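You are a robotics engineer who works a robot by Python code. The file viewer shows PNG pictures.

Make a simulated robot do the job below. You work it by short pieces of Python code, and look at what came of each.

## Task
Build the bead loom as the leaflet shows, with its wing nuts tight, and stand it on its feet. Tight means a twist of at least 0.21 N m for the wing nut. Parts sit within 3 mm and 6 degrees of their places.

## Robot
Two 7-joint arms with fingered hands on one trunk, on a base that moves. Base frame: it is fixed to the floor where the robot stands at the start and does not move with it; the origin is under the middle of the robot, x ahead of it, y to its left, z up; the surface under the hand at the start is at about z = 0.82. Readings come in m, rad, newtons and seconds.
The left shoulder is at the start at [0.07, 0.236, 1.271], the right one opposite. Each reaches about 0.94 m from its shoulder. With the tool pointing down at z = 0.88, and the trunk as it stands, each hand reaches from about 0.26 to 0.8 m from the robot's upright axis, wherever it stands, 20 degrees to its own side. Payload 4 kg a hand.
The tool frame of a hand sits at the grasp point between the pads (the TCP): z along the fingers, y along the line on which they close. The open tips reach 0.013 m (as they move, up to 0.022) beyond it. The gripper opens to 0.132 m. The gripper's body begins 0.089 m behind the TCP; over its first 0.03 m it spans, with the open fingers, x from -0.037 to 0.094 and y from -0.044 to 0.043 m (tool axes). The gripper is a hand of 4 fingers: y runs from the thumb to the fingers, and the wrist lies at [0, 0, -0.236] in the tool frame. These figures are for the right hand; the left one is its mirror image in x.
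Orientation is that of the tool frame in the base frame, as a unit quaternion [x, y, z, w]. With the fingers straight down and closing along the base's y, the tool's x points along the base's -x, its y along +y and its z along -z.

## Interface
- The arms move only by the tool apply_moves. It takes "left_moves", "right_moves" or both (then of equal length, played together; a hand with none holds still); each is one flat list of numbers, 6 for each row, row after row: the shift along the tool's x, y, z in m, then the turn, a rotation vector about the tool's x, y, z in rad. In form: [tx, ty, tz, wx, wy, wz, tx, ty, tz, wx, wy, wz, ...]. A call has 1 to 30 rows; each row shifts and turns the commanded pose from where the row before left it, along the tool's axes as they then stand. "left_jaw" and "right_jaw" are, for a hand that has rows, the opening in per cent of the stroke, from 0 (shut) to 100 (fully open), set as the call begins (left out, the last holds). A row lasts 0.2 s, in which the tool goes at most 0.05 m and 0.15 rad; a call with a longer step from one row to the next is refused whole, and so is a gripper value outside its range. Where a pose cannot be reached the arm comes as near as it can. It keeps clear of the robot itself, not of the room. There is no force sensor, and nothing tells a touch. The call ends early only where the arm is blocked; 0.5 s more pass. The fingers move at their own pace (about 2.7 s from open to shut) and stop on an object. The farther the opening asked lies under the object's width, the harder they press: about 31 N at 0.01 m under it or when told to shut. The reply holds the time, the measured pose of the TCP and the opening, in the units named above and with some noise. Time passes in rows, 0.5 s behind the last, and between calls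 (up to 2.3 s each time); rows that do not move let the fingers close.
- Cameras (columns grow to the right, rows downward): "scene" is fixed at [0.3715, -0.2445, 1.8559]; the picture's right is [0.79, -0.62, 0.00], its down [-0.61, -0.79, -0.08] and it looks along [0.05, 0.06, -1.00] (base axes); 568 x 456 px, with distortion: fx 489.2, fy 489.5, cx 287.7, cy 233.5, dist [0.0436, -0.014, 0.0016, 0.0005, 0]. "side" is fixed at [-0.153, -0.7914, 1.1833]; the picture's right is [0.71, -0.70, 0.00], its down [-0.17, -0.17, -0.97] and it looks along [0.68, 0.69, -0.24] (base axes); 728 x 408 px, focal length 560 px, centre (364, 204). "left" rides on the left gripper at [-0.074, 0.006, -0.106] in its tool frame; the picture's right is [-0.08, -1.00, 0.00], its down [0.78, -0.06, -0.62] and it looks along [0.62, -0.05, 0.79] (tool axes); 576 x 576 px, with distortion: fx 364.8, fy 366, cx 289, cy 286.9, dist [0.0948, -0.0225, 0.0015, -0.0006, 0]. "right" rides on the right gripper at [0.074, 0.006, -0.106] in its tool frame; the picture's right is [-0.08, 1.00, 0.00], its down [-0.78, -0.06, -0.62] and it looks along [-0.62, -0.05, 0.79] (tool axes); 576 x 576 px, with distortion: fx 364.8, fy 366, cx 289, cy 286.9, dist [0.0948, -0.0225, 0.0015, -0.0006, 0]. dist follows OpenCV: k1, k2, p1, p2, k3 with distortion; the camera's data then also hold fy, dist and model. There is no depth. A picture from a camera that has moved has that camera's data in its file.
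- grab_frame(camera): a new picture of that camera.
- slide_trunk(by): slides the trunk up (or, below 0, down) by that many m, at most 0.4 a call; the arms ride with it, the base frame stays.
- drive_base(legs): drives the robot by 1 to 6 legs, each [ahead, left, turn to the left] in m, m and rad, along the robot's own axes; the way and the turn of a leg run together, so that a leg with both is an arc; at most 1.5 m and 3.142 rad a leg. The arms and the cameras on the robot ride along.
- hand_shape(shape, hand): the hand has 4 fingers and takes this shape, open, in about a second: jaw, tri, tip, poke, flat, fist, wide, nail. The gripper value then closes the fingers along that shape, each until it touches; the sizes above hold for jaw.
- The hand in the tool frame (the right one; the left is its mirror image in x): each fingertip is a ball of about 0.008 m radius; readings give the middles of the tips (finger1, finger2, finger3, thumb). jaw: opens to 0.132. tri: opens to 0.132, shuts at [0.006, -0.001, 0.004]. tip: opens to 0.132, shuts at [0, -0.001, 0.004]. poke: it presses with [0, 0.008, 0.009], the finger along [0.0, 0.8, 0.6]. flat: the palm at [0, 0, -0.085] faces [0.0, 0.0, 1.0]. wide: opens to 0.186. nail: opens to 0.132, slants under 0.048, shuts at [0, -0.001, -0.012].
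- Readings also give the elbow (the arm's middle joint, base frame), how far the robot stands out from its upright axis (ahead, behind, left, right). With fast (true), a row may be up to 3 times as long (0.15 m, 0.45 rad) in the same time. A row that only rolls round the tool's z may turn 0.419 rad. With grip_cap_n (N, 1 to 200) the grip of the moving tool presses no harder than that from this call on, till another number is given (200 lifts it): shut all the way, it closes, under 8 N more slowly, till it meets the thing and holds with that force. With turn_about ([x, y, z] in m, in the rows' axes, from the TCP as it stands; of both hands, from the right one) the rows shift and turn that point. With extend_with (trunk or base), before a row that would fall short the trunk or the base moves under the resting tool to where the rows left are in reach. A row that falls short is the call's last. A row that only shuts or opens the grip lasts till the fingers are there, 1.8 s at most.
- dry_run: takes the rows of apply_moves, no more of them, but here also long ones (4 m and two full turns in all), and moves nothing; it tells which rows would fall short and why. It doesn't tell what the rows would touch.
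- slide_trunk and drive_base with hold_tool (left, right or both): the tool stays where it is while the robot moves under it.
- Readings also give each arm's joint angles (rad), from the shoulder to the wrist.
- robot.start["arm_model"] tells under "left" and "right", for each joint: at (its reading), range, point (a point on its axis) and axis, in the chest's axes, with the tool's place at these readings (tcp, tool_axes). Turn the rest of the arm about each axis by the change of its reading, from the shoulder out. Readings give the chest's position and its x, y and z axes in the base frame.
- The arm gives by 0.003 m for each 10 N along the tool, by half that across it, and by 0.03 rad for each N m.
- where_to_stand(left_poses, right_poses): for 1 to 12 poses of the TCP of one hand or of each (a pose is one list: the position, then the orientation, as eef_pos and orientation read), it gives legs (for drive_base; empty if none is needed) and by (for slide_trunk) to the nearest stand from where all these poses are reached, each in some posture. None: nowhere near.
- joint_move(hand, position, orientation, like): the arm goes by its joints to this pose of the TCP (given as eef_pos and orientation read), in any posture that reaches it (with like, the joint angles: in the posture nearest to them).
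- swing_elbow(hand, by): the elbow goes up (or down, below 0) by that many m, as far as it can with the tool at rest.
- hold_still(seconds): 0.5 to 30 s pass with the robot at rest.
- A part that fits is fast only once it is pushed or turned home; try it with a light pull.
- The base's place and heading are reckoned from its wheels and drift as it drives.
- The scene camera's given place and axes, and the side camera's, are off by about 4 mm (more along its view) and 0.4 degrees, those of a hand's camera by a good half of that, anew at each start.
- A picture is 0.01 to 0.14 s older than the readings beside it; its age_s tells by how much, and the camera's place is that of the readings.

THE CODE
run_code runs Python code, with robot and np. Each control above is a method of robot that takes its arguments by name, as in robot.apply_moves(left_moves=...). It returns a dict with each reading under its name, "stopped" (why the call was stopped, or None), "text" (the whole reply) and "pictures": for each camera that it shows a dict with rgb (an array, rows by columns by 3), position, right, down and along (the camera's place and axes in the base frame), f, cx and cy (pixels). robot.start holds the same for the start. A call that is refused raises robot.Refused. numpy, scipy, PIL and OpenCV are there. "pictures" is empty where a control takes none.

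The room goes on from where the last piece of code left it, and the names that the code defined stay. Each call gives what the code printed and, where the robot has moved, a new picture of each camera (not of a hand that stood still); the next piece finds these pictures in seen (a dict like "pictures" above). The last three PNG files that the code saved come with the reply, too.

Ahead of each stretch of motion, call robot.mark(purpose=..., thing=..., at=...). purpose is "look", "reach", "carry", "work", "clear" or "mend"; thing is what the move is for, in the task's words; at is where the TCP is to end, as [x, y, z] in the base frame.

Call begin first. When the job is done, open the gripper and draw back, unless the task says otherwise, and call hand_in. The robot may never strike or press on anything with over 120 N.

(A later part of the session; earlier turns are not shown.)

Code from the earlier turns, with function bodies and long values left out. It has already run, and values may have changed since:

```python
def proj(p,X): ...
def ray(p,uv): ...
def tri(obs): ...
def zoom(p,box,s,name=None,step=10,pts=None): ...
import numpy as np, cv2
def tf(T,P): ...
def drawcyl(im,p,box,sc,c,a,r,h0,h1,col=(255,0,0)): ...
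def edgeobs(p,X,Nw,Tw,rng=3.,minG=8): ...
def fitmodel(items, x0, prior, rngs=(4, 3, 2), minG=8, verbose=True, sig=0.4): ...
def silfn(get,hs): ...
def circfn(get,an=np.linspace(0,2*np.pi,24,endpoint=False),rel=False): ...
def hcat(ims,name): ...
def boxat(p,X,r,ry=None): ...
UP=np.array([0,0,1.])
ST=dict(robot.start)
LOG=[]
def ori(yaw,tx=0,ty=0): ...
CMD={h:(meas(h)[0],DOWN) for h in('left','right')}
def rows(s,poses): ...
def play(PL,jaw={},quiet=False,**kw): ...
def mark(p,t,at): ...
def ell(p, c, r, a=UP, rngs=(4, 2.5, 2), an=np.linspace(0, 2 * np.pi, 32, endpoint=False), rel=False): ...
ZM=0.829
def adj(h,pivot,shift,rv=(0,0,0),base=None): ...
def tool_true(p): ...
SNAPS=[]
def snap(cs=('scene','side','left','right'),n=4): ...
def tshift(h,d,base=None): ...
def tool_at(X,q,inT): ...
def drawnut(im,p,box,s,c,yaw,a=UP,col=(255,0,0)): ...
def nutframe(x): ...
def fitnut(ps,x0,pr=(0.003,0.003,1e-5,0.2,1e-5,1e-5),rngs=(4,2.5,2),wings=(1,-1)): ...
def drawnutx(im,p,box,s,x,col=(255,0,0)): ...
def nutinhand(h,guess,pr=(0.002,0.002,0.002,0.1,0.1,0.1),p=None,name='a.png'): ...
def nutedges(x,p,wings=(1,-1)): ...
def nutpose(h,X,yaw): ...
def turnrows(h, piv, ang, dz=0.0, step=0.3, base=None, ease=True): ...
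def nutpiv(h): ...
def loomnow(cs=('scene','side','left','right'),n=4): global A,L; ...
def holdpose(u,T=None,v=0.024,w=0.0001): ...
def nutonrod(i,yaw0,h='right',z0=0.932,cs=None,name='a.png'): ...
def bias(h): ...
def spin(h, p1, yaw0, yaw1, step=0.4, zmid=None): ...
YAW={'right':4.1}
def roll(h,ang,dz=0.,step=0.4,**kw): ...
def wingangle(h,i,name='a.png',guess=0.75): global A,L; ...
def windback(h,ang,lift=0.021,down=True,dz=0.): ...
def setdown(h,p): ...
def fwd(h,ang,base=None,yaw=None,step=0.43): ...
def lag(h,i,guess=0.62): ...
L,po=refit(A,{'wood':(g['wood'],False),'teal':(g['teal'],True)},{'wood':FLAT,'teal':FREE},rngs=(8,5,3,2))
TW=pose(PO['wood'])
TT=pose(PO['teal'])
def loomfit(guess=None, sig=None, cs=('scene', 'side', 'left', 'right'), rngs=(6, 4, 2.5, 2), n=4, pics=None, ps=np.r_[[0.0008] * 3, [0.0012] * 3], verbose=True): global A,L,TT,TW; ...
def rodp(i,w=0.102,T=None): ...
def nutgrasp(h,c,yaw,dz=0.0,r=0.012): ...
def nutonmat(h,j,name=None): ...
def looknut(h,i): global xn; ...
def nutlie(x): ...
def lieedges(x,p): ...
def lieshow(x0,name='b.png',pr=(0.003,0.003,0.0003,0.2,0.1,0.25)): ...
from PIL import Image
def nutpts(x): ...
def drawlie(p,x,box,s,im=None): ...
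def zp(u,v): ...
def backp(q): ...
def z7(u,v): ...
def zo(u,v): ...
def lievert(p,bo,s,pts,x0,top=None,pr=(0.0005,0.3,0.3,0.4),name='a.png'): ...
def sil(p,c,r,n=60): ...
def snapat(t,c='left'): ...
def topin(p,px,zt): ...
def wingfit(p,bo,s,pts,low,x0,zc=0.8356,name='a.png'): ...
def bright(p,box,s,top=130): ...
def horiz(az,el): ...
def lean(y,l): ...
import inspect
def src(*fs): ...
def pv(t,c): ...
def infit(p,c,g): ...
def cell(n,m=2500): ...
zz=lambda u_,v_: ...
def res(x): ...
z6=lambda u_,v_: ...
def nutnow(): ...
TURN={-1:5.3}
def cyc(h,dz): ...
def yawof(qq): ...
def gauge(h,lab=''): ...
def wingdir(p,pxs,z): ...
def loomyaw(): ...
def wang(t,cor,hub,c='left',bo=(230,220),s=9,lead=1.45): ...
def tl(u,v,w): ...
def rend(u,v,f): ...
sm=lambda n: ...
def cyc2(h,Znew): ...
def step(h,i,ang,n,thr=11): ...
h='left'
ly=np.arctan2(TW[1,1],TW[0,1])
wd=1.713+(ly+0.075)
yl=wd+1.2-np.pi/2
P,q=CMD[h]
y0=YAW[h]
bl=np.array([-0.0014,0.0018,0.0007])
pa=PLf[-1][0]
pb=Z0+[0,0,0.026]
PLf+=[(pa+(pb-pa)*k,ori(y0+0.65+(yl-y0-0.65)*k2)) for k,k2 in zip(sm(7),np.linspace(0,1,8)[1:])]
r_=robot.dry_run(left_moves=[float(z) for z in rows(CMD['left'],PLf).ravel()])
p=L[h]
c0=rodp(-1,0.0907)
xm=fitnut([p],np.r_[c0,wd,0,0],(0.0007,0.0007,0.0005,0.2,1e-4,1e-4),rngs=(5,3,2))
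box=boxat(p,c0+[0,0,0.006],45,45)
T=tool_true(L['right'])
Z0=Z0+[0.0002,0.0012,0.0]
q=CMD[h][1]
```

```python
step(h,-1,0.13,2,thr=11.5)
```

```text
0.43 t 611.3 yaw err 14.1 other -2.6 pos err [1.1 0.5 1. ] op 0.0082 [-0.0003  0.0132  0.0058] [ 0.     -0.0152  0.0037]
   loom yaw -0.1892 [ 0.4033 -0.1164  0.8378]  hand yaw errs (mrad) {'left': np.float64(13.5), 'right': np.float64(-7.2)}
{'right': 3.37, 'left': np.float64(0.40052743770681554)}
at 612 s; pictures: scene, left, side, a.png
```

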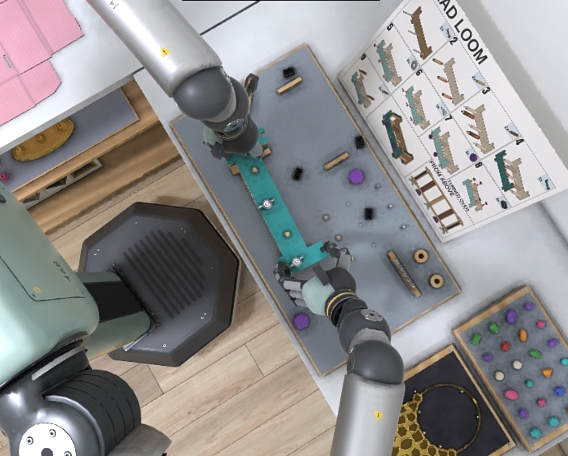

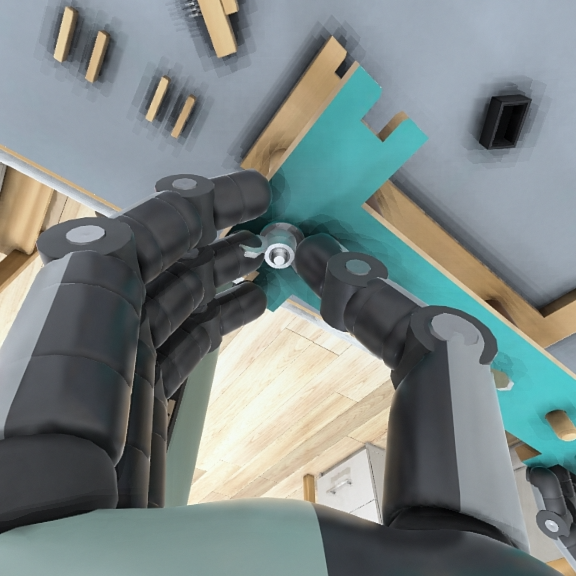

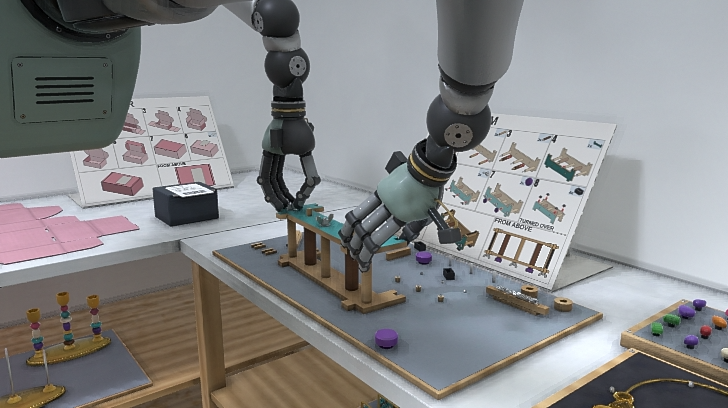

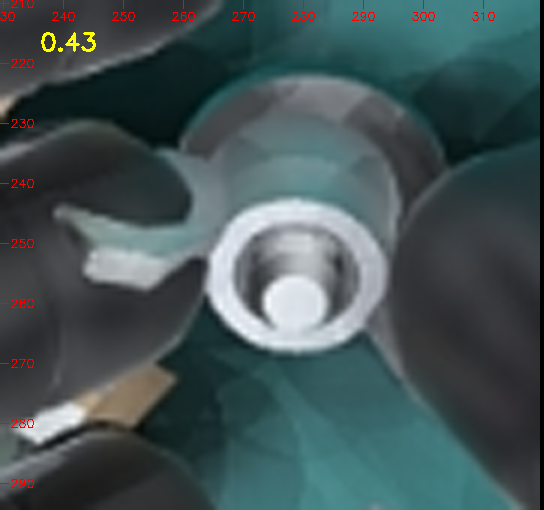

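```python
wang(611.3,(92,248),(297,276),'left',(230,210),6)
ly=np.arctan2(TW[1,1],TW[0,1]); wd=-0.138+(ly+0.187)+np.pi; yl=wd+1.2-np.pi/2; print(ly,wd,yl)
P,q=CMD[h]; y0=YAW[h]; bl=np.array([-0.0015,0.0013,0.0007]); Z0=np.r_[rodp(0,0.1)[:2]-bl[:2],0.9420]
PLf=[(P,q),(P,q),(P+[0,0,0.001],ori(y0+0.2)),(P+[0,0,0.006],ori(y0+0.4)),(P+[0,0,0.017],ori(y0+0.5)),(P+[0,0,0.028],ori(y0+0.65))]
pa=PLf[-1][0]; pb=Z0+[0,0,0.026]
PLf+=[(pa+(pb-pa)*k,ori(y0+0.65+(yl-y0-0.65)*k2)) for k,k2 in zip(sm(7),np.linspace(0,1,8)[1:])]
r_=robot.dry_run(left_moves=[float(z) for z in rows(CMD['left'],PLf).ravel()]); print(r_['text']); assert 'every row' in r_['text']
mark('work','wing nut',Z0)
play({h:PLf},{h:0.012},fast=True); YAW[h]=yl
loomfit(sig=[0.002,0.002,0.0003,0.002,0.002,0.01],n=4)
T=tool_true(L[h]); print('bias',((T[:3,3]-CMD[h][0])*1000).round(1),'rod',rodp(0,0.1),'tool',T[:3,3])
p=L[h]; c0=rodp(0,0.0907); xm=fitnut([p],np.r_[c0,wd,0,0],(0.0007,0.0007,0.0005,0.2,1e-4,1e-4),rngs=(5,3,2)); print(xm.round(4))
box=boxat(p,c0+[0,0,0.006],45,45); Image.fromarray(drawnutx(zoom(p,box,7,None,20),p,box,7,xm)).save('a.png')
```

```text
611.3 r 13.3 wing dir 1.639 lag 0.346
-0.1892464227476601 3.001346230842133 2.6305499040472364
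every row is in reach
left fingertips at the last pose, as now bent (base frame): [[0.396, -0.118, 0.964], [0.415, -0.131, 0.963], [0.436, -0.141, 0.964], [0.429, -0.106, 0.965]]
t 614.6 rows 13
left pos [ 0.4208 -0.1195  0.9673] err mm [-1.7  1.5 -0.7] rot err mrad [ 0.9 -4.4  1.7] open 0.0127 j [ 1.88 -0.15 -1.87  1.64 -1.21  0.28  1.28]
  [('scene', 1, 78, 0.07), ('side', 0, 93, 0.14), ('side', 1, 67, 0.14), ('left', 0, 69, 0.11), ('left', 1, 68, 0.15), ('right', 0, 72, 0.14), ('right', 1, 93, 0.18)]
  loom [ 0.4033 -0.1164  0.8378] u [-0.185 -0.983  0.   ] v [ 0.983 -0.185 -0.001] w [0.001 0.    1.   ] moved [-0.1  0.  -0.  -1.1  0.4  3.7]
bias [-0.9  0.3  0.7] rod [ 0.4211 -0.1197  0.9378] tool [ 0.4216 -0.1206  0.9687]
  fit: [('left', 66, 0.52)]
[ 0.4203 -0.1198  0.9283  2.9594 -0.     -0.    ]
at 615 s; pictures: scene, left, side, a.png
```

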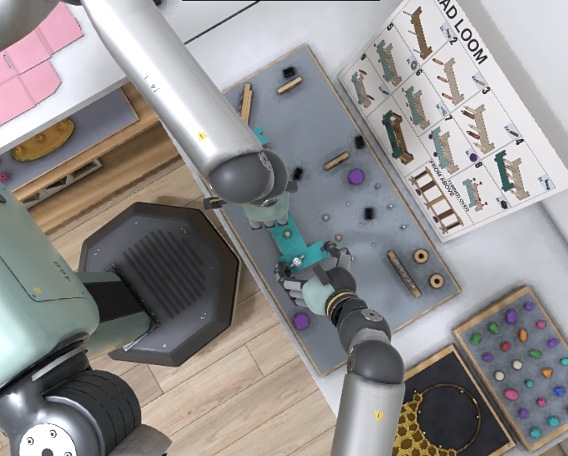

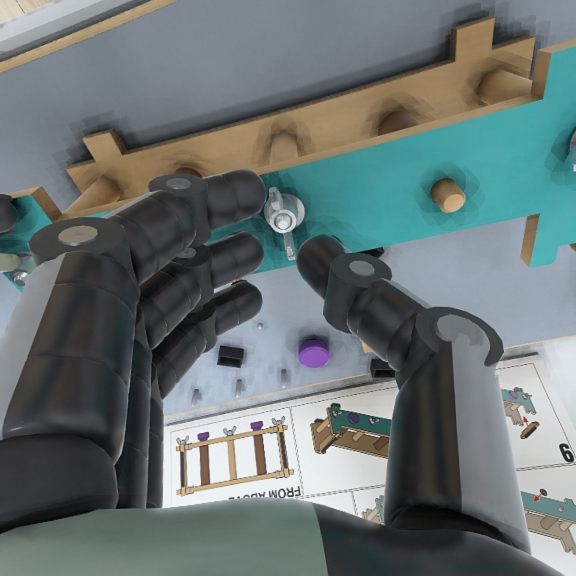

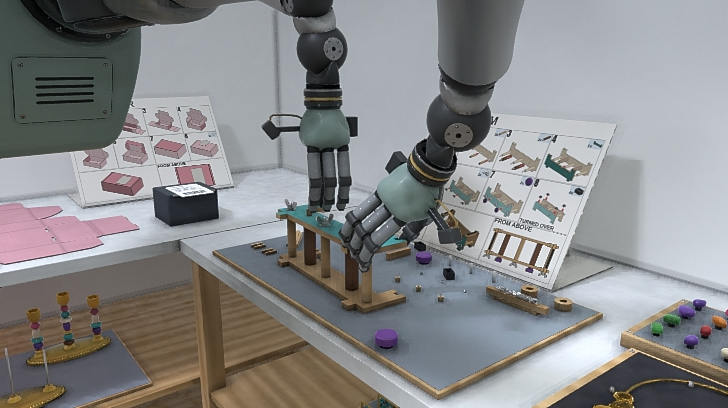

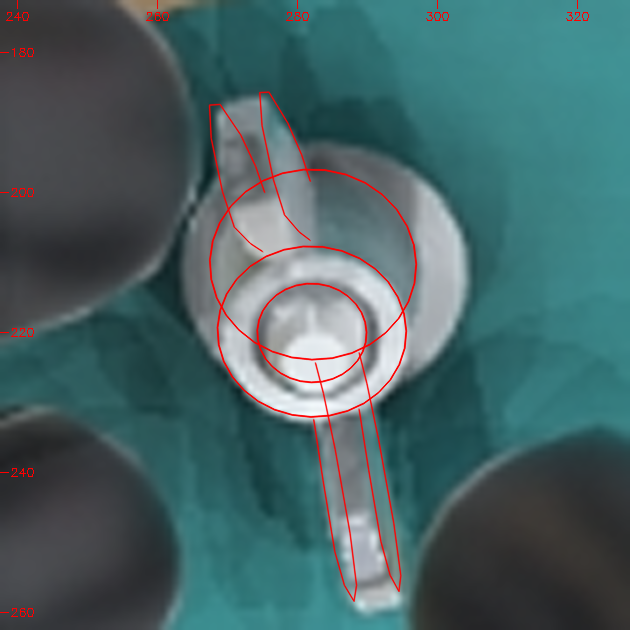

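```python
Z0=Z0+[-0.0005,0.0006,0.0]; q=CMD[h][1]; wd=2.975
mark('work','wing nut',Z0)
play({h:[(Z0+[0,0,z],q) for z in(0.017,0.006,0)]+fwd(h,0.28,Z0,step=0.15)},quiet=True); gauge(h,'landed')
play({h:fwd(h,0.15,Z0,step=0.1)},{h:0.008},quiet=True); e,im=gauge(h,'closed'); print('lag',YAW[h]+np.pi/2-wd)
TURN[0]=0.0
step(h,0,0.28,1); 
step(h,0,0.14,1)
hcat([zoom(snapat(t_,h),(230,210,320,295),6,None,10) for t_ in (LOG[-3]['t'],LOG[-2]['t'],LOG[-1]['t'])],'a.png'); print('lag if still',YAW[h]+np.pi/2-wd)
```

```text
landed t 616.3 yaw err -3.3 other -1.4 pos err [-2.   1.7  1.2] op 0.0127 [-0.0006  0.014   0.0048] [ 0.0003 -0.0162  0.0037]
closed t 617.2 yaw err 1.6 other -2.3 pos err [-0.4  1.   2.5] op 0.0105 [-0.0006  0.014   0.0048] [ 0.0003 -0.013   0.0031]
lag 0.7963462308421327
0.28 t 618.2 yaw err 8.1 other -4.4 pos err [-0.4  1.3  2.8] op 0.007 [-0.0001  0.013   0.0052] [-0.0001 -0.0111  0.0025]
   loom yaw -0.1886 [ 0.4039 -0.1165  0.8379]  hand yaw errs (mrad) {'left': np.float64(6.8), 'right': np.float64(-10.6)}
{'right': 3.37, 'left': np.float64(1.9205499040472362)}
0.42 t 619.0 yaw err 13.1 other -3.1 pos err [-0.8  0.9  2.4] op 0.0086 [-0.0001  0.013   0.0052] [ 0.     -0.0137  0.004 ]
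   loom yaw -0.1893 [ 0.4047 -0.1167  0.8378]  hand yaw errs (mrad) {'left': np.float64(12.7), 'right': np.float64(-8.3)}
{'right': 3.37, 'left': np.float64(1.7805499040472363)}
lag if still 0.3763462308421328
at 619 s; pictures: scene, left, side, a.png
```

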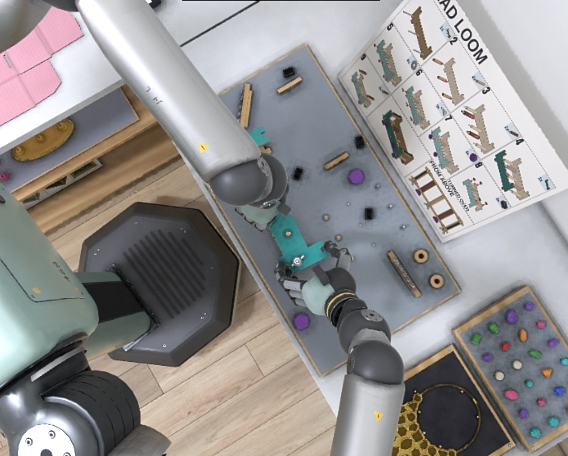

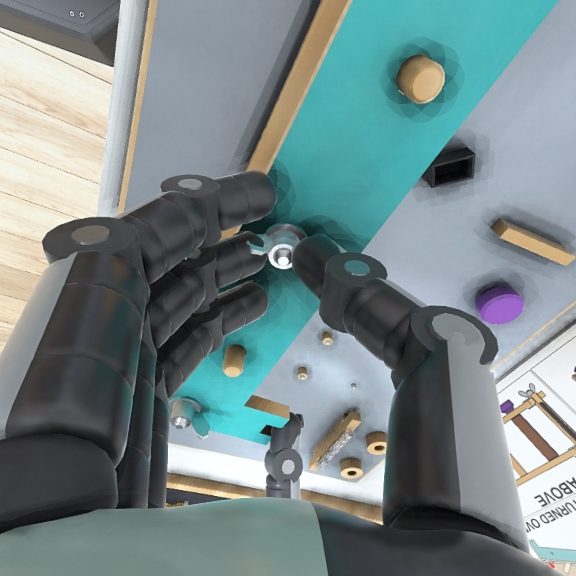

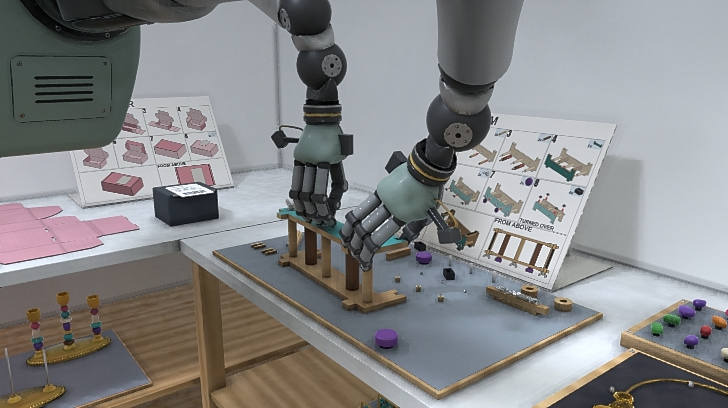

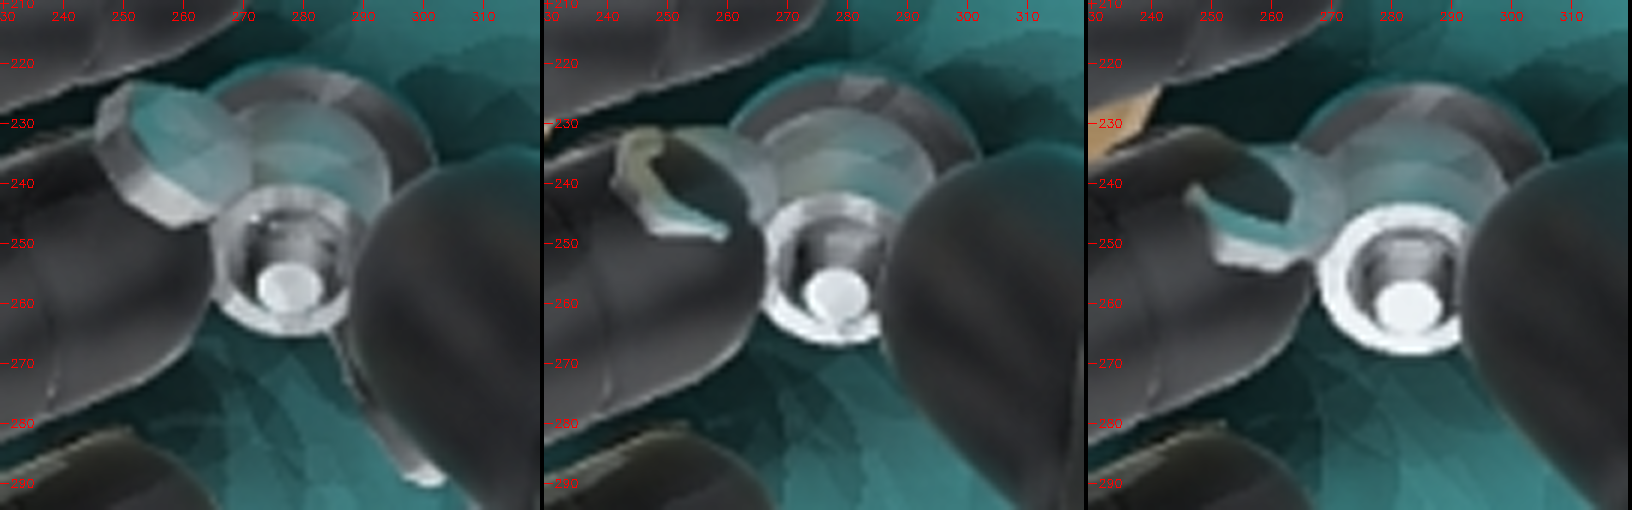

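```python
wang(617.2,(140,168),(287,260),'left',(230,210),6); wang(618.2,(663-544,207),(838-544,268),'left',(230,210),6); wang(619.0,(1222-1088,232),(1408-1088,280),'left',(230,210),6)
```

```text
617.2 r 13.4 wing dir 3.011 lag -5.521
618.2 r 13.1 wing dir 2.939 lag -5.722
619.0 r 13.3 wing dir 2.889 lag -5.808
at 619 s; pictures: none, as the robot has not moved
```

```python
step(h,0,0.12,1,thr=16); t1=ST['t']; im1=zoom(snapat(t1,h),(230,210,320,295),6,None,10); hcat([im1],'a.png')
```

```text
0.54 t 619.9 yaw err 16.7 other -4.2 pos err [-1.3  2.   3.2] op 0.0075 [-0.0001  0.0142  0.0057] [-0.0002 -0.0133  0.0037]
   loom yaw -0.1945 [ 0.4051 -0.1167  0.8378]  hand yaw errs (mrad) {'left': np.float64(16.3), 'right': np.float64(-8.1)}
{'right': 3.37, 'left': np.float64(1.6605499040472362)}
at 620 s; pictures: scene, left, side, a.png
```

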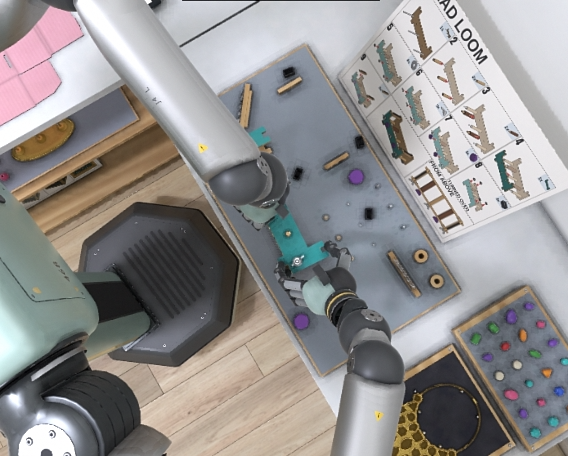

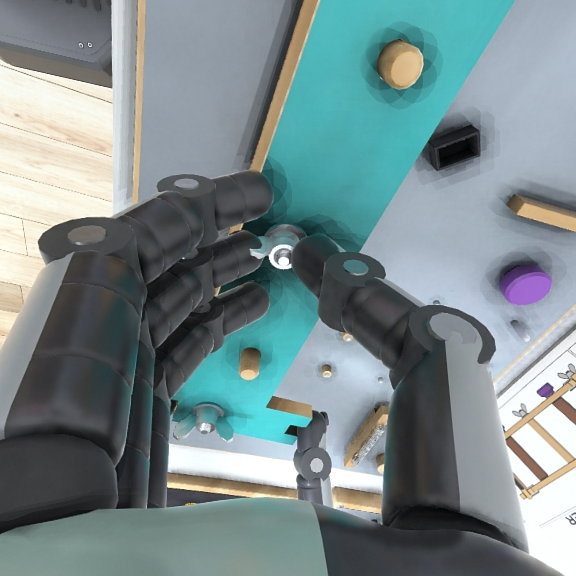

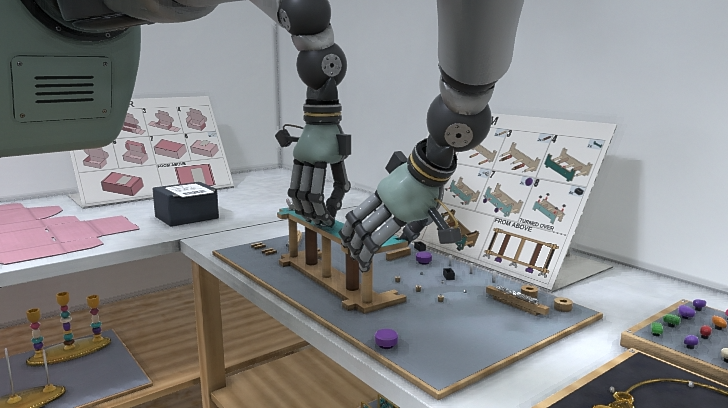

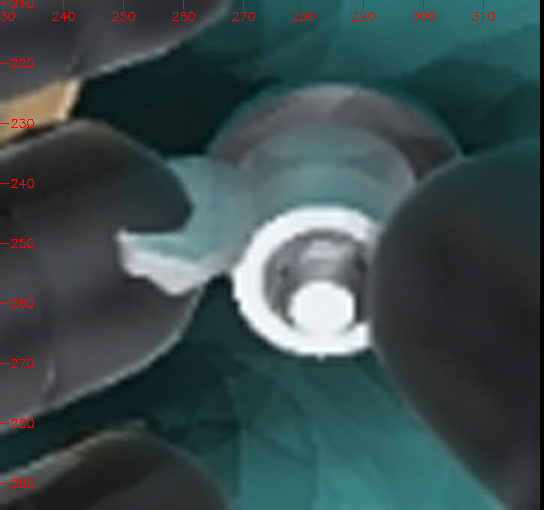

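```python
A=snap(n=8)
hcat([zoom(A['side'],(368,320,404,354),18,None,10),zoom(A['left'],(492,255,562,315),10,None,10)],'a.png')
p=snapat(614.6,'left'); im=zoom(p,(160,350,576,520),4,None,0); Image.fromarray(np.ascontiguousarray(im[::-1,::-1])).save('b.png')
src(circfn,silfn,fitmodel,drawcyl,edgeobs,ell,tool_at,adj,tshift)
```

```text
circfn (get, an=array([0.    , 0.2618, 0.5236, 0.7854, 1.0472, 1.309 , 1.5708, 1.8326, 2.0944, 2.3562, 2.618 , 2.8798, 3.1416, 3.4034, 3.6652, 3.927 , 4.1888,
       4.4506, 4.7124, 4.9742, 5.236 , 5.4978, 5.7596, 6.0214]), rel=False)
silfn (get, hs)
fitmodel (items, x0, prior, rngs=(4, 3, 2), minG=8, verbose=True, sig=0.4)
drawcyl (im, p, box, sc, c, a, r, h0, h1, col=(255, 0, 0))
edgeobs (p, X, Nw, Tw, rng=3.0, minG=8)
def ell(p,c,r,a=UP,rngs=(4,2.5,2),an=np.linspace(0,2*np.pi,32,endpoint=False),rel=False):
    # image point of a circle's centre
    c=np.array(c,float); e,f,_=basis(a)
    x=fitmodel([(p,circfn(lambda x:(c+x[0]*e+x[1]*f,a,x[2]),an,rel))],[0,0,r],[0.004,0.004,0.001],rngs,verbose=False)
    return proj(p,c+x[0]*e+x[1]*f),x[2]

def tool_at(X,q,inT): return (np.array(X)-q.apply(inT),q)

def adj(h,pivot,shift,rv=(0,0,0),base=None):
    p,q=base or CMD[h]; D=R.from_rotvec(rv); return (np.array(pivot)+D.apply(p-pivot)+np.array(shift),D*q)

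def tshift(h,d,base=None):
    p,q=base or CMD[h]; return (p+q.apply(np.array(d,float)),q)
at 620 s; pictures: a.png, b.png
```

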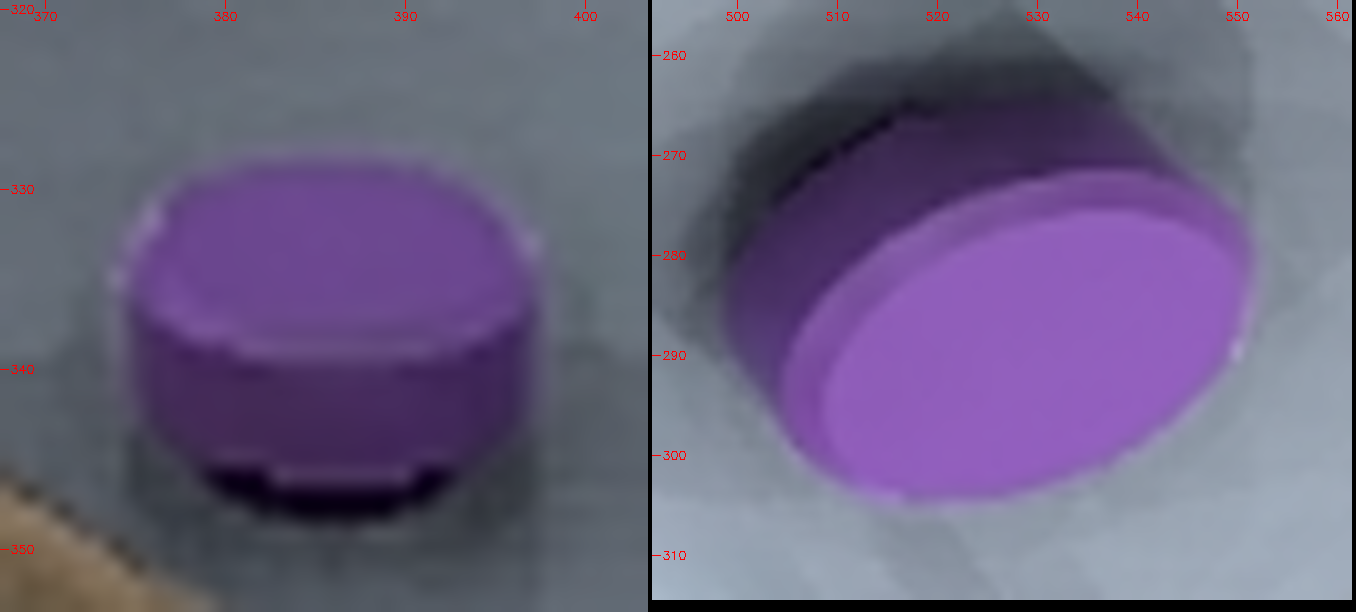

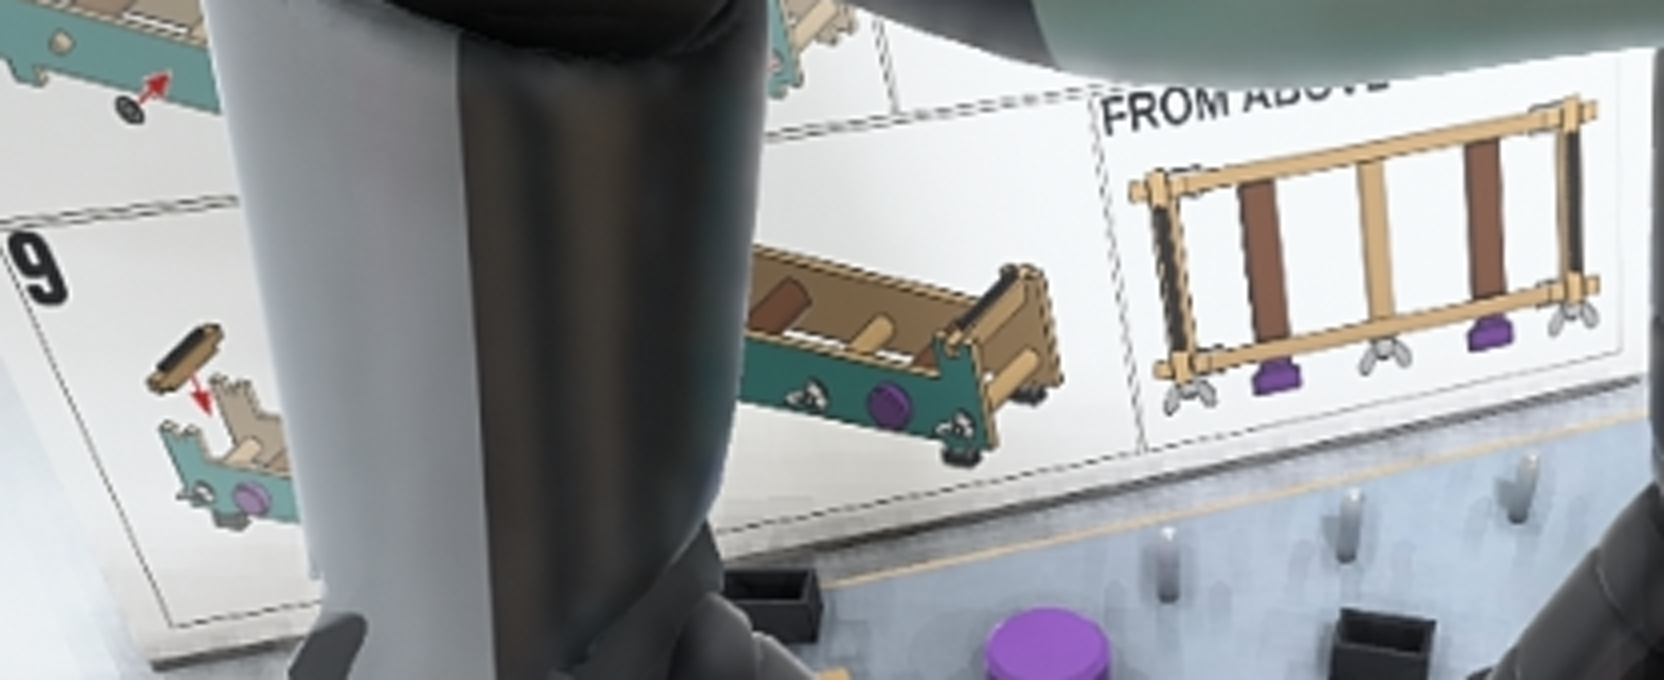

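```python
loomfit(sig=[0.002,0.002,0.0003,0.002,0.002,0.01],pics=A)
def drawknob(p,c,s,r=25,a=UP,K=None):
    K=K or KN; box=boxat(p,np.array(c)+np.array(a)*0.01,r,r); im=zoom(p,box,s,None,10)
    drawcyl(im,p,box,s,c,a,K['R'],K['hb'],K['ht']-K['ch']); drawcyl(im,p,box,s,c,a,K['R']-K['ch'],K['ht'],K['ht'],(255,255,0)); drawcyl(im,p,box,s,c,a,K['r'],0,K['hb'],(0,255,0)); return im
KN=dict(R=0.015,hb=0.007,ht=0.018,ch=0.0015,r=0.009)
t2=tri([L['left'],L['scene'],L['side']],[(529.6,290.0),(355.8,176.2),(423.5,254.3)]) if False else None
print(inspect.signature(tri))
def tri2(obs):
    Am=np.zeros((3,3)); b=np.zeros(3)
    for p,uv in obs:
        d=ray(p,np.array(uv,float)); d/=np.linalg.norm(d); M=np.eye(3)-np.outer(d,d); Am+=M; b+=M@p['position']
    return np.linalg.solve(Am,b)
S=L['scene']; hcat([zoom(S,(344,164,368,188),20,None,5),zoom(S,(290,310,314,334),20,None,5),zoom(L['side'],(411,244,435,268),20,None,5)],'a.png')
print(tri2([(L['left'],(529.4,289.7)),(S,(355.8,176.2))]),tri2([(L['side'],(385.6,333.2)),(S,(301.6,321.8))]))
```

```text
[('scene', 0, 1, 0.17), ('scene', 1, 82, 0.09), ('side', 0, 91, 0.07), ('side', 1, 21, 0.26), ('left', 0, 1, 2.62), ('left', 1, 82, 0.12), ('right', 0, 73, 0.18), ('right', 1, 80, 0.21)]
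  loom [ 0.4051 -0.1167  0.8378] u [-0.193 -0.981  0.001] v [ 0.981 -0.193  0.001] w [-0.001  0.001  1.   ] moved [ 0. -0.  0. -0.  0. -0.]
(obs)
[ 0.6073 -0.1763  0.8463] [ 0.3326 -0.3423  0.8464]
at 620 s; pictures: a.png
```

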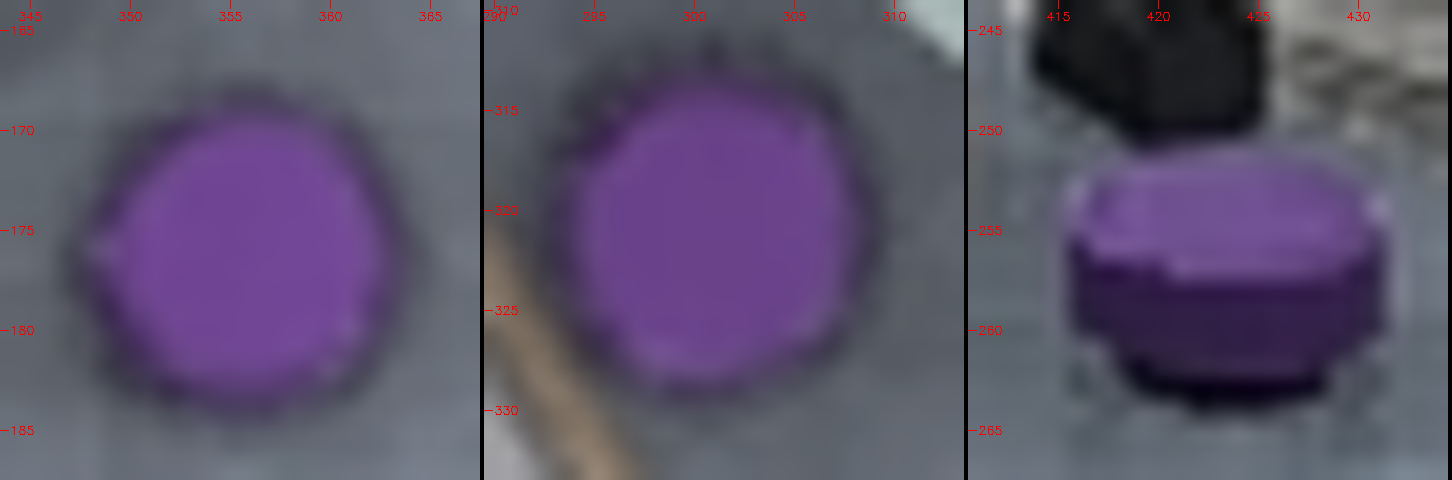

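```python
K2=tri2([(L['left'],(529.4,289.7)),(S,(356.0,176.4)),(L['side'],(423.6,254.0))]); K1=tri2([(L['side'],(385.6,333.2)),(S,(301.2,321.2))]); print(K1,K2)
KN=dict(R=0.015,hb=0.006,ht=0.0175,ch=0.0015,r=0.010)
k1=np.r_[K1[:2],ZM]; k2=np.r_[K2[:2],ZM]
hcat([drawknob(L['side'],k1,16,18),drawknob(L['left'],k2,8,36),drawknob(L['side'],k2,20,14)],'a.png')
for i in(-1,1): print(tf(TT,[i*0.068,0.026,0.012]))
p=L['left']; ims=[]
for i,r_ in((-1,40),(1,30)):
    c=tf(TT,[i*0.068,0.026,0.0]); box=boxat(p,c+[0,0,0.006],r_,r_); s=int(280/r_); im=zoom(p,box,s,None,10); drawcyl(im,p,box,s,c,UP,0.0048,0,0.012); ims.append(im)
hcat(ims,'b.png')
```

```text
[ 0.3331 -0.3412  0.8459] [ 0.6079 -0.1769  0.8452]
[ 0.4437 -0.055   0.9386]
[ 0.4174 -0.1884  0.9386]
at 620 s; pictures: a.png, b.png
```

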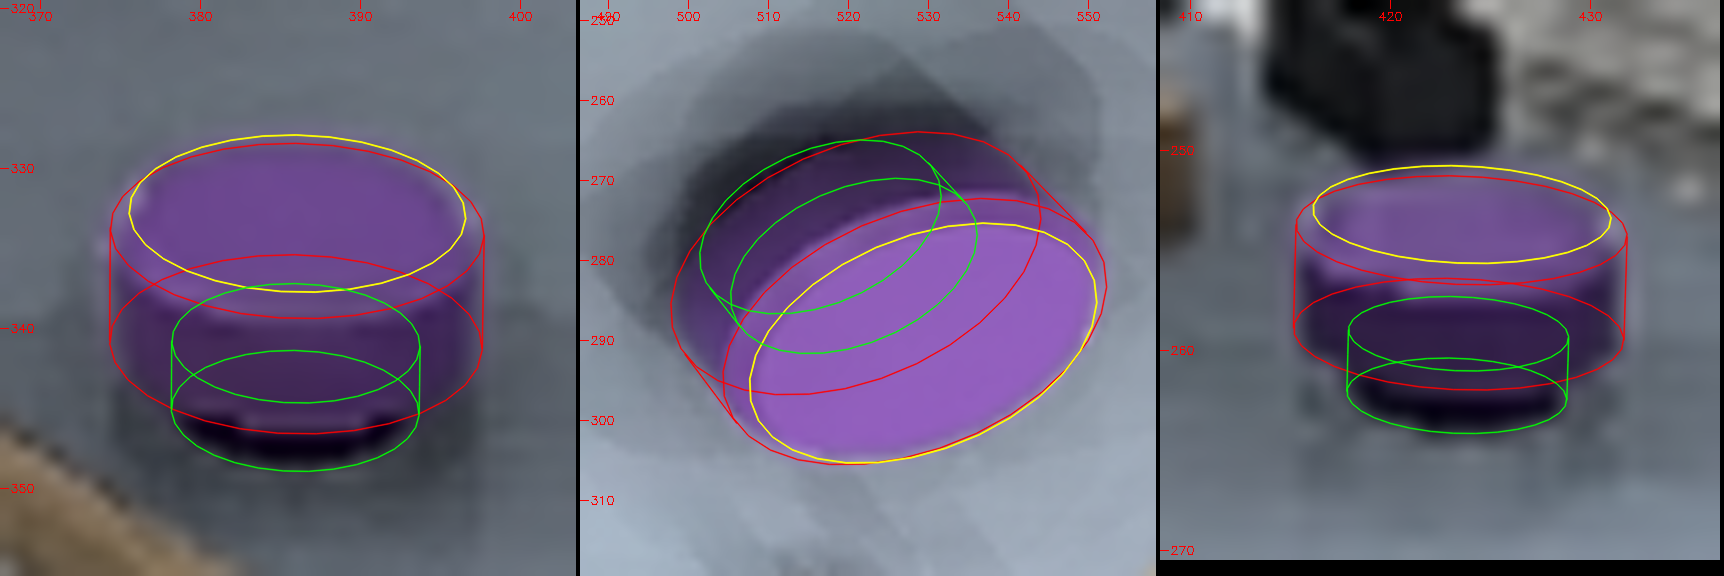

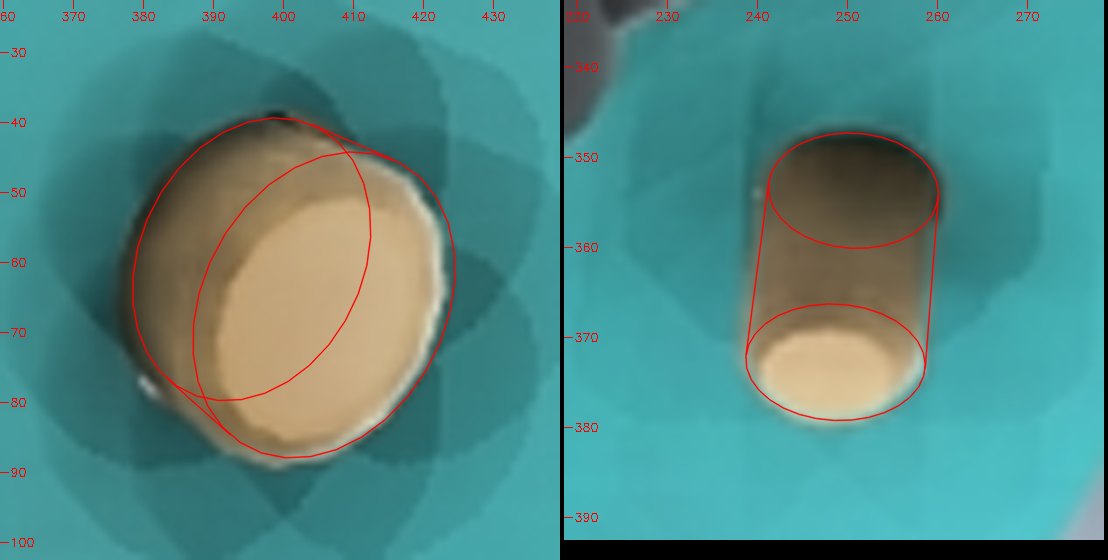

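```python
KN=dict(R=0.015,hb=0.006,ht=0.017,ch=0.002,r=0.009)
n=0
for l in LOG:
    for h_ in('left','right'):
        if l.get(h_+'_shape')=='tri' and n<14: n+=1; print(l['t'],h_,l[h_+'_opening'],l[h_+'_fingertips'])
print(sorted(set((l.get('left_shape'),l.get('right_shape')) for l in LOG),key=str))
for l in LOG:
    if l['t']<130: print(l['t'],l['left_shape'],l['left_opening'],l['right_shape'],l['right_opening'],l['right_fingertips'] if l['right_opening']<0.03 else '')
```

```text
[('jaw', 'jaw'), ('jaw', 'nail'), ('jaw', 'tip'), ('nail', 'jaw'), ('nail', 'nail'), ('nail', 'tip'), ('poke', 'jaw'), ('tip', 'jaw'), ('tip', 'tip')]
3.5 jaw 0.1318 jaw 0.1321 
4.4 jaw 0.1318 tip 0.1322 
10.0 jaw 0.1318 tip 0.1321 
12.3 jaw 0.1318 tip 0.0328 
13.6 jaw 0.1318 tip 0.0292 [[0.023, 0.1026, -0.0127], [-0.0008, 0.0218, 0.0044], [-0.023, 0.1035, -0.0133], [-0.0002, -0.0247, 0.0035]]
14.3 jaw 0.1318 tip 0.0292 [[0.023, 0.1026, -0.0127], [-0.0008, 0.0218, 0.0044], [-0.023, 0.1035, -0.0133], [-0.0002, -0.0247, 0.0035]]
16.0 jaw 0.1318 tip 0.0146 [[0.0231, 0.0929, -0.0037], [0.0002, 0.0134, 0.0037], [-0.0235, 0.0933, -0.0037], [-0.0006, -0.0167, 0.0027]]
19.4 jaw 0.1318 tip 0.0136 [[0.0232, 0.0877, 0.0], [0.0002, 0.0134, 0.0037], [-0.0228, 0.0873, 0.0003], [-0.0006, -0.0167, 0.0027]]
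21.3 jaw 0.1318 tip 0.0136 [[0.0232, 0.0877, 0.0], [-0.0007, 0.0134, 0.0053], [-0.0228, 0.0873, 0.0003], [0.0004, -0.0151, 0.0026]]
23.4 jaw 0.1318 tip 0.0136 [[0.0232, 0.0877, 0.0], [-0.0007, 0.0134, 0.0053], [-0.0228, 0.0873, 0.0003], [0.0004, -0.0151, 0.0026]]
24.9 jaw 0.1318 tip 0.0283 [[0.023, 0.1014, -0.011], [0.0004, 0.0221, 0.0054], [-0.0228, 0.1006, -0.0104], [0.0002, -0.0232, 0.0029]]
28.2 jaw 0.1318 tip 0.0283 [[0.0235, 0.1023, -0.0119], [0.0004, 0.0221, 0.0054], [-0.0227, 0.1021, -0.0128], [0.0002, -0.0232, 0.0029]]
29.3 jaw 0.1318 tip 0.0283 [[0.0235, 0.1023, -0.0119], [0.0004, 0.0221, 0.0054], [-0.0227, 0.1021, -0.0128], [0.0002, -0.0232, 0.0029]]
30.8 jaw 0.1318 tip 0.0142 [[0.023, 0.0952, -0.0058], [-0.0001, 0.0124, 0.0039], [-0.0229, 0.0954, -0.0054], [-0.0005, -0.0168, 0.0026]]
33.9 jaw 0.1318 tip 0.0136 [[0.0232, 0.0788, 0.0045], [0.0, 0.0117, 0.0052], [-0.0234, 0.078, 0.0029], [0.0004, -0.0161, 0.0033]]
34.9 jaw 0.1318 tip 0.0136 [[0.0232, 0.0788, 0.0045], [0.0004, 0.0122, 0.0047], [-0.0226, 0.0786, 0.0042], [-0.0006, -0.0167, 0.0024]]
35.8 jaw 0.1318 tip 0.0136 [[0.0232, 0.0788, 0.0045], [0.0004, 0.0122, 0.0047], [-0.0226, 0.0786, 0.0042], [-0.0003, -0.0155, 0.0024]]
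37.7 jaw 0.1318 tip 0.0137 [[0.0232, 0.0788, 0.0045], [0.0004, 0.0122, 0.0047], [-0.0226, 0.0786, 0.0042], [-0.0007, -0.0161, 0.0039]]
39.7 jaw 0.1318 tip 0.0136 [[0.0232, 0.0788, 0.0045], [0.0002, 0.012, 0.0048], [-0.0226, 0.0786, 0.0042], [-0.0007, -0.0161, 0.0039]]
41.2 jaw 0.1318 tip 0.0272 [[0.023, 0.1014, -0.011], [-0.0004, 0.0223, 0.0051], [-0.0226, 0.1008, -0.0114], [-0.0002, -0.0242, 0.0045]]
44.3 jaw 0.1318 tip 0.0277 [[0.0223, 0.1015, -0.0115], [-0.0004, 0.0223, 0.0051], [-0.0234, 0.0987, -0.0096], [-0.0002, -0.0242, 0.0045]]
45.7 jaw 0.1318 tip 0.0277 [[0.0223, 0.1015, -0.0115], [-0.0004, 0.0223, 0.0051], [-0.0232, 0.1019, -0.0122], [-0.0002, -0.0242, 0.0045]]
47.2 jaw 0.1318 tip 0.0125 [[0.0226, 0.0936, -0.0048], [-0.0002, 0.0129, 0.0047], [-0.0231, 0.0939, -0.0048], [0.0008, -0.0162, 0.0031]]
50.2 jaw 0.1318 tip 0.0 [[0.0232, 0.087, -0.0012], [-0.0004, 0.0042, 0.0044], [-0.0238, 0.0865, -0.0007], [0.0001, -0.0072, 0.0031]]
51.1 jaw 0.1318 jaw 0.1315 
56.2 jaw 0.1318 jaw 0.0237 [[0.0236, 0.0196, 0.0052], [-0.0005, 0.02, 0.0052], [-0.0236, 0.02, 0.0052], [0.0003, -0.0216, 0.0042]]
57.7 jaw 0.1318 jaw 0.0205 [[0.0233, 0.0182, 0.0053], [0.0, 0.0179, 0.005], [-0.0233, 0.0186, 0.0043], [-0.0003, -0.0196, 0.0036]]
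58.6 jaw 0.1318 jaw 0.0152 [[0.0228, 0.0148, 0.0043], [0.0005, 0.0158, 0.0049], [-0.023, 0.0149, 0.0048], [0.0003, -0.0135, 0.0029]]
61.1 jaw 0.1318 jaw 0.0106 [[0.023, 0.0135, 0.0055], [0.0, 0.0152, 0.0044], [-0.0232, 0.0143, 0.0068], [0.0003, -0.0135, 0.0029]]
62.2 jaw 0.1318 jaw 0.0199 [[0.0223, 0.0175, 0.0046], [-0.0006, 0.0201, 0.0057], [-0.0227, 0.0187, 0.0052], [-0.0002, -0.0192, 0.0041]]
63.5 jaw 0.1318 jaw 0.021 [[0.0223, 0.0175, 0.0046], [0.0009, 0.0192, 0.0045], [-0.0227, 0.0187, 0.0052], [-0.0005, -0.0204, 0.0035]]
64.2 jaw 0.1318 jaw 0.0104 [[0.0228, 0.0133, 0.0042], [-0.0001, 0.0163, 0.0065], [-0.0231, 0.0143, 0.0058], [-0.0002, -0.0177, 0.0038]]
65.9 jaw 0.1318 jaw 0.0091 [[0.0228, 0.0133, 0.0042], [0.0007, 0.0128, 0.0052], [-0.0235, 0.0128, 0.0062], [0.0002, -0.0154, 0.0039]]
68.9 jaw 0.1318 jaw 0.0091 [[0.0228, 0.0133, 0.0042], [0.0007, 0.0128, 0.0052], [-0.0235, 0.0128, 0.0062], [0.0002, -0.0154, 0.0039]]
73.7 jaw 0.1318 jaw 0.0097 [[0.0228, 0.0133, 0.0042], [0.0007, 0.0128, 0.0052], [-0.0229, 0.0121, 0.0059], [0.0002, -0.0154, 0.0039]]
74.7 jaw 0.1318 jaw 0.0097 [[0.0228, 0.0133, 0.0042], [0.0007, 0.0128, 0.0052], [-0.0229, 0.0121, 0.0059], [0.0002, -0.0154, 0.0039]]
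76.8 jaw 0.1318 jaw 0.0098 [[0.0228, 0.0133, 0.0042], [-0.0004, 0.0132, 0.0051], [-0.0235, 0.012, 0.0057], [0.0002, -0.0154, 0.0039]]
79.0 jaw 0.1318 jaw 0.0098 [[0.0228, 0.0133, 0.0042], [-0.0004, 0.0132, 0.0051], [-0.0235, 0.012, 0.0057], [0.0002, -0.0154, 0.0039]]
80.6 jaw 0.1318 jaw 0.0341 
84.3 jaw 0.1318 jaw 0.0342 
85.2 jaw 0.1318 tip 0.1321 
89.1 jaw 0.1318 tip 0.0355 
90.6 jaw 0.1318 tip 0.0355 
91.9 jaw 0.1318 tip 0.0189 [[0.0225, 0.0981, -0.0088], [0.0004, 0.0179, 0.005], [-0.023, 0.0952, -0.006], [0.0003, -0.0184, 0.0036]]
93.4 jaw 0.1318 tip 0.0195 [[0.022, 0.0873, -0.0013], [0.0004, 0.0179, 0.005], [-0.0229, 0.0857, -0.0001], [0.0003, -0.0184, 0.0036]]
97.5 jaw 0.1318 tip 0.0001 [[0.0229, 0.089, -0.0023], [-0.0007, 0.006, 0.0063], [-0.0234, 0.0859, -0.0003], [0.0, -0.0081, 0.0048]]
100.0 jaw 0.1318 tip 0.0001 [[0.0238, 0.0839, 0.0005], [-0.0007, 0.006, 0.0063], [-0.0229, 0.0839, -0.0001], [0.0, -0.0081, 0.0048]]
100.9 jaw 0.1318 jaw 0.1313 
104.3 jaw 0.1318 jaw 0.0316 
105.8 jaw 0.1318 jaw 0.0317 
107.3 jaw 0.1318 jaw 0.0184 [[0.0223, 0.0171, 0.0051], [0.0004, 0.0162, 0.0055], [-0.0228, 0.0157, 0.0043], [0.0, -0.0183, 0.0025]]
108.7 jaw 0.1318 jaw 0.0176 [[0.0223, 0.0171, 0.0051], [0.0004, 0.0162, 0.0055], [-0.0228, 0.0157, 0.0043], [0.0, -0.0183, 0.0025]]
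113.7 jaw 0.1318 jaw 0.0176 [[0.0223, 0.0171, 0.0051], [0.0, 0.0162, 0.0045], [-0.0228, 0.0157, 0.0043], [0.0005, -0.019, 0.0036]]
118.6 jaw 0.1318 jaw 0.0174 [[0.0226, 0.016, 0.0041], [0.0003, 0.0159, 0.0038], [-0.0228, 0.0157, 0.0043], [0.0005, -0.019, 0.0036]]
119.5 jaw 0.1318 jaw 0.0174 [[0.0226, 0.016, 0.0041], [0.0003, 0.0159, 0.0038], [-0.0228, 0.0157, 0.0043], [0.0005, -0.019, 0.0036]]
120.9 jaw 0.1318 jaw 0.0178 [[0.0226, 0.016, 0.0041], [0.0003, 0.0159, 0.0038], [-0.0228, 0.0157, 0.0043], [0.0005, -0.019, 0.0036]]
122.3 jaw 0.1318 jaw 0.0369 
127.7 jaw 0.1318 jaw 0.0369
at 620 s; pictures: none, as the robot has not moved
```

```python
FP=[np.array(x) for x in ((0.515,-0.096,ZM),(0.578,-0.256,ZM),(0.658,-0.123,ZM),(0.637,0.0845,ZM))]
def best(X,n=3,cams=('left','right')):
    out=[]
    for t,S_,_ in SNAPS:
        for c in cams:
            if c in S_ and t>180:
                p=S_[c]; d=X-p['position']
                if d@p['along']<=0: continue
                uv=proj(p,np.array([X]))[0]
                if 50<uv[0]<526 and 40<uv[1]<480 and np.linalg.norm(d)<0.3:
                    out.append((np.linalg.norm(d),t,c,uv))
    out.sort(key=lambda z:z[0]); seen_=[]; r=[]
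    for o in out:
        if all(np.linalg.norm(o[3]-s_)>25 for s_ in seen_): r.append(o); seen_.append(o[3])
        if len(r)>=n: break
    return r
rows_=[]
for X in FP:
    ims=[]
    for d,t,c,uv in best(X+[0,0,0.006],4):
        p=snapat(t,c); b=boxat(p,X+[0,0,0.006],45,40); im=zoom(p,b,4,None,20); im=cv2.resize(im,(360,320)); cv2.putText(im,'%s %.1f d%.2f'%(c[0],t,d),(30,50),0,0.6,(255,255,0),2); ims.append(im)
    while len(ims)<4: ims.append(np.zeros((320,360,3),np.uint8))
    rows_.append(np.hstack(ims))
Image.fromarray(np.vstack(rows_)).save('a.png')
```

```text
at 620 s; pictures: a.png
```

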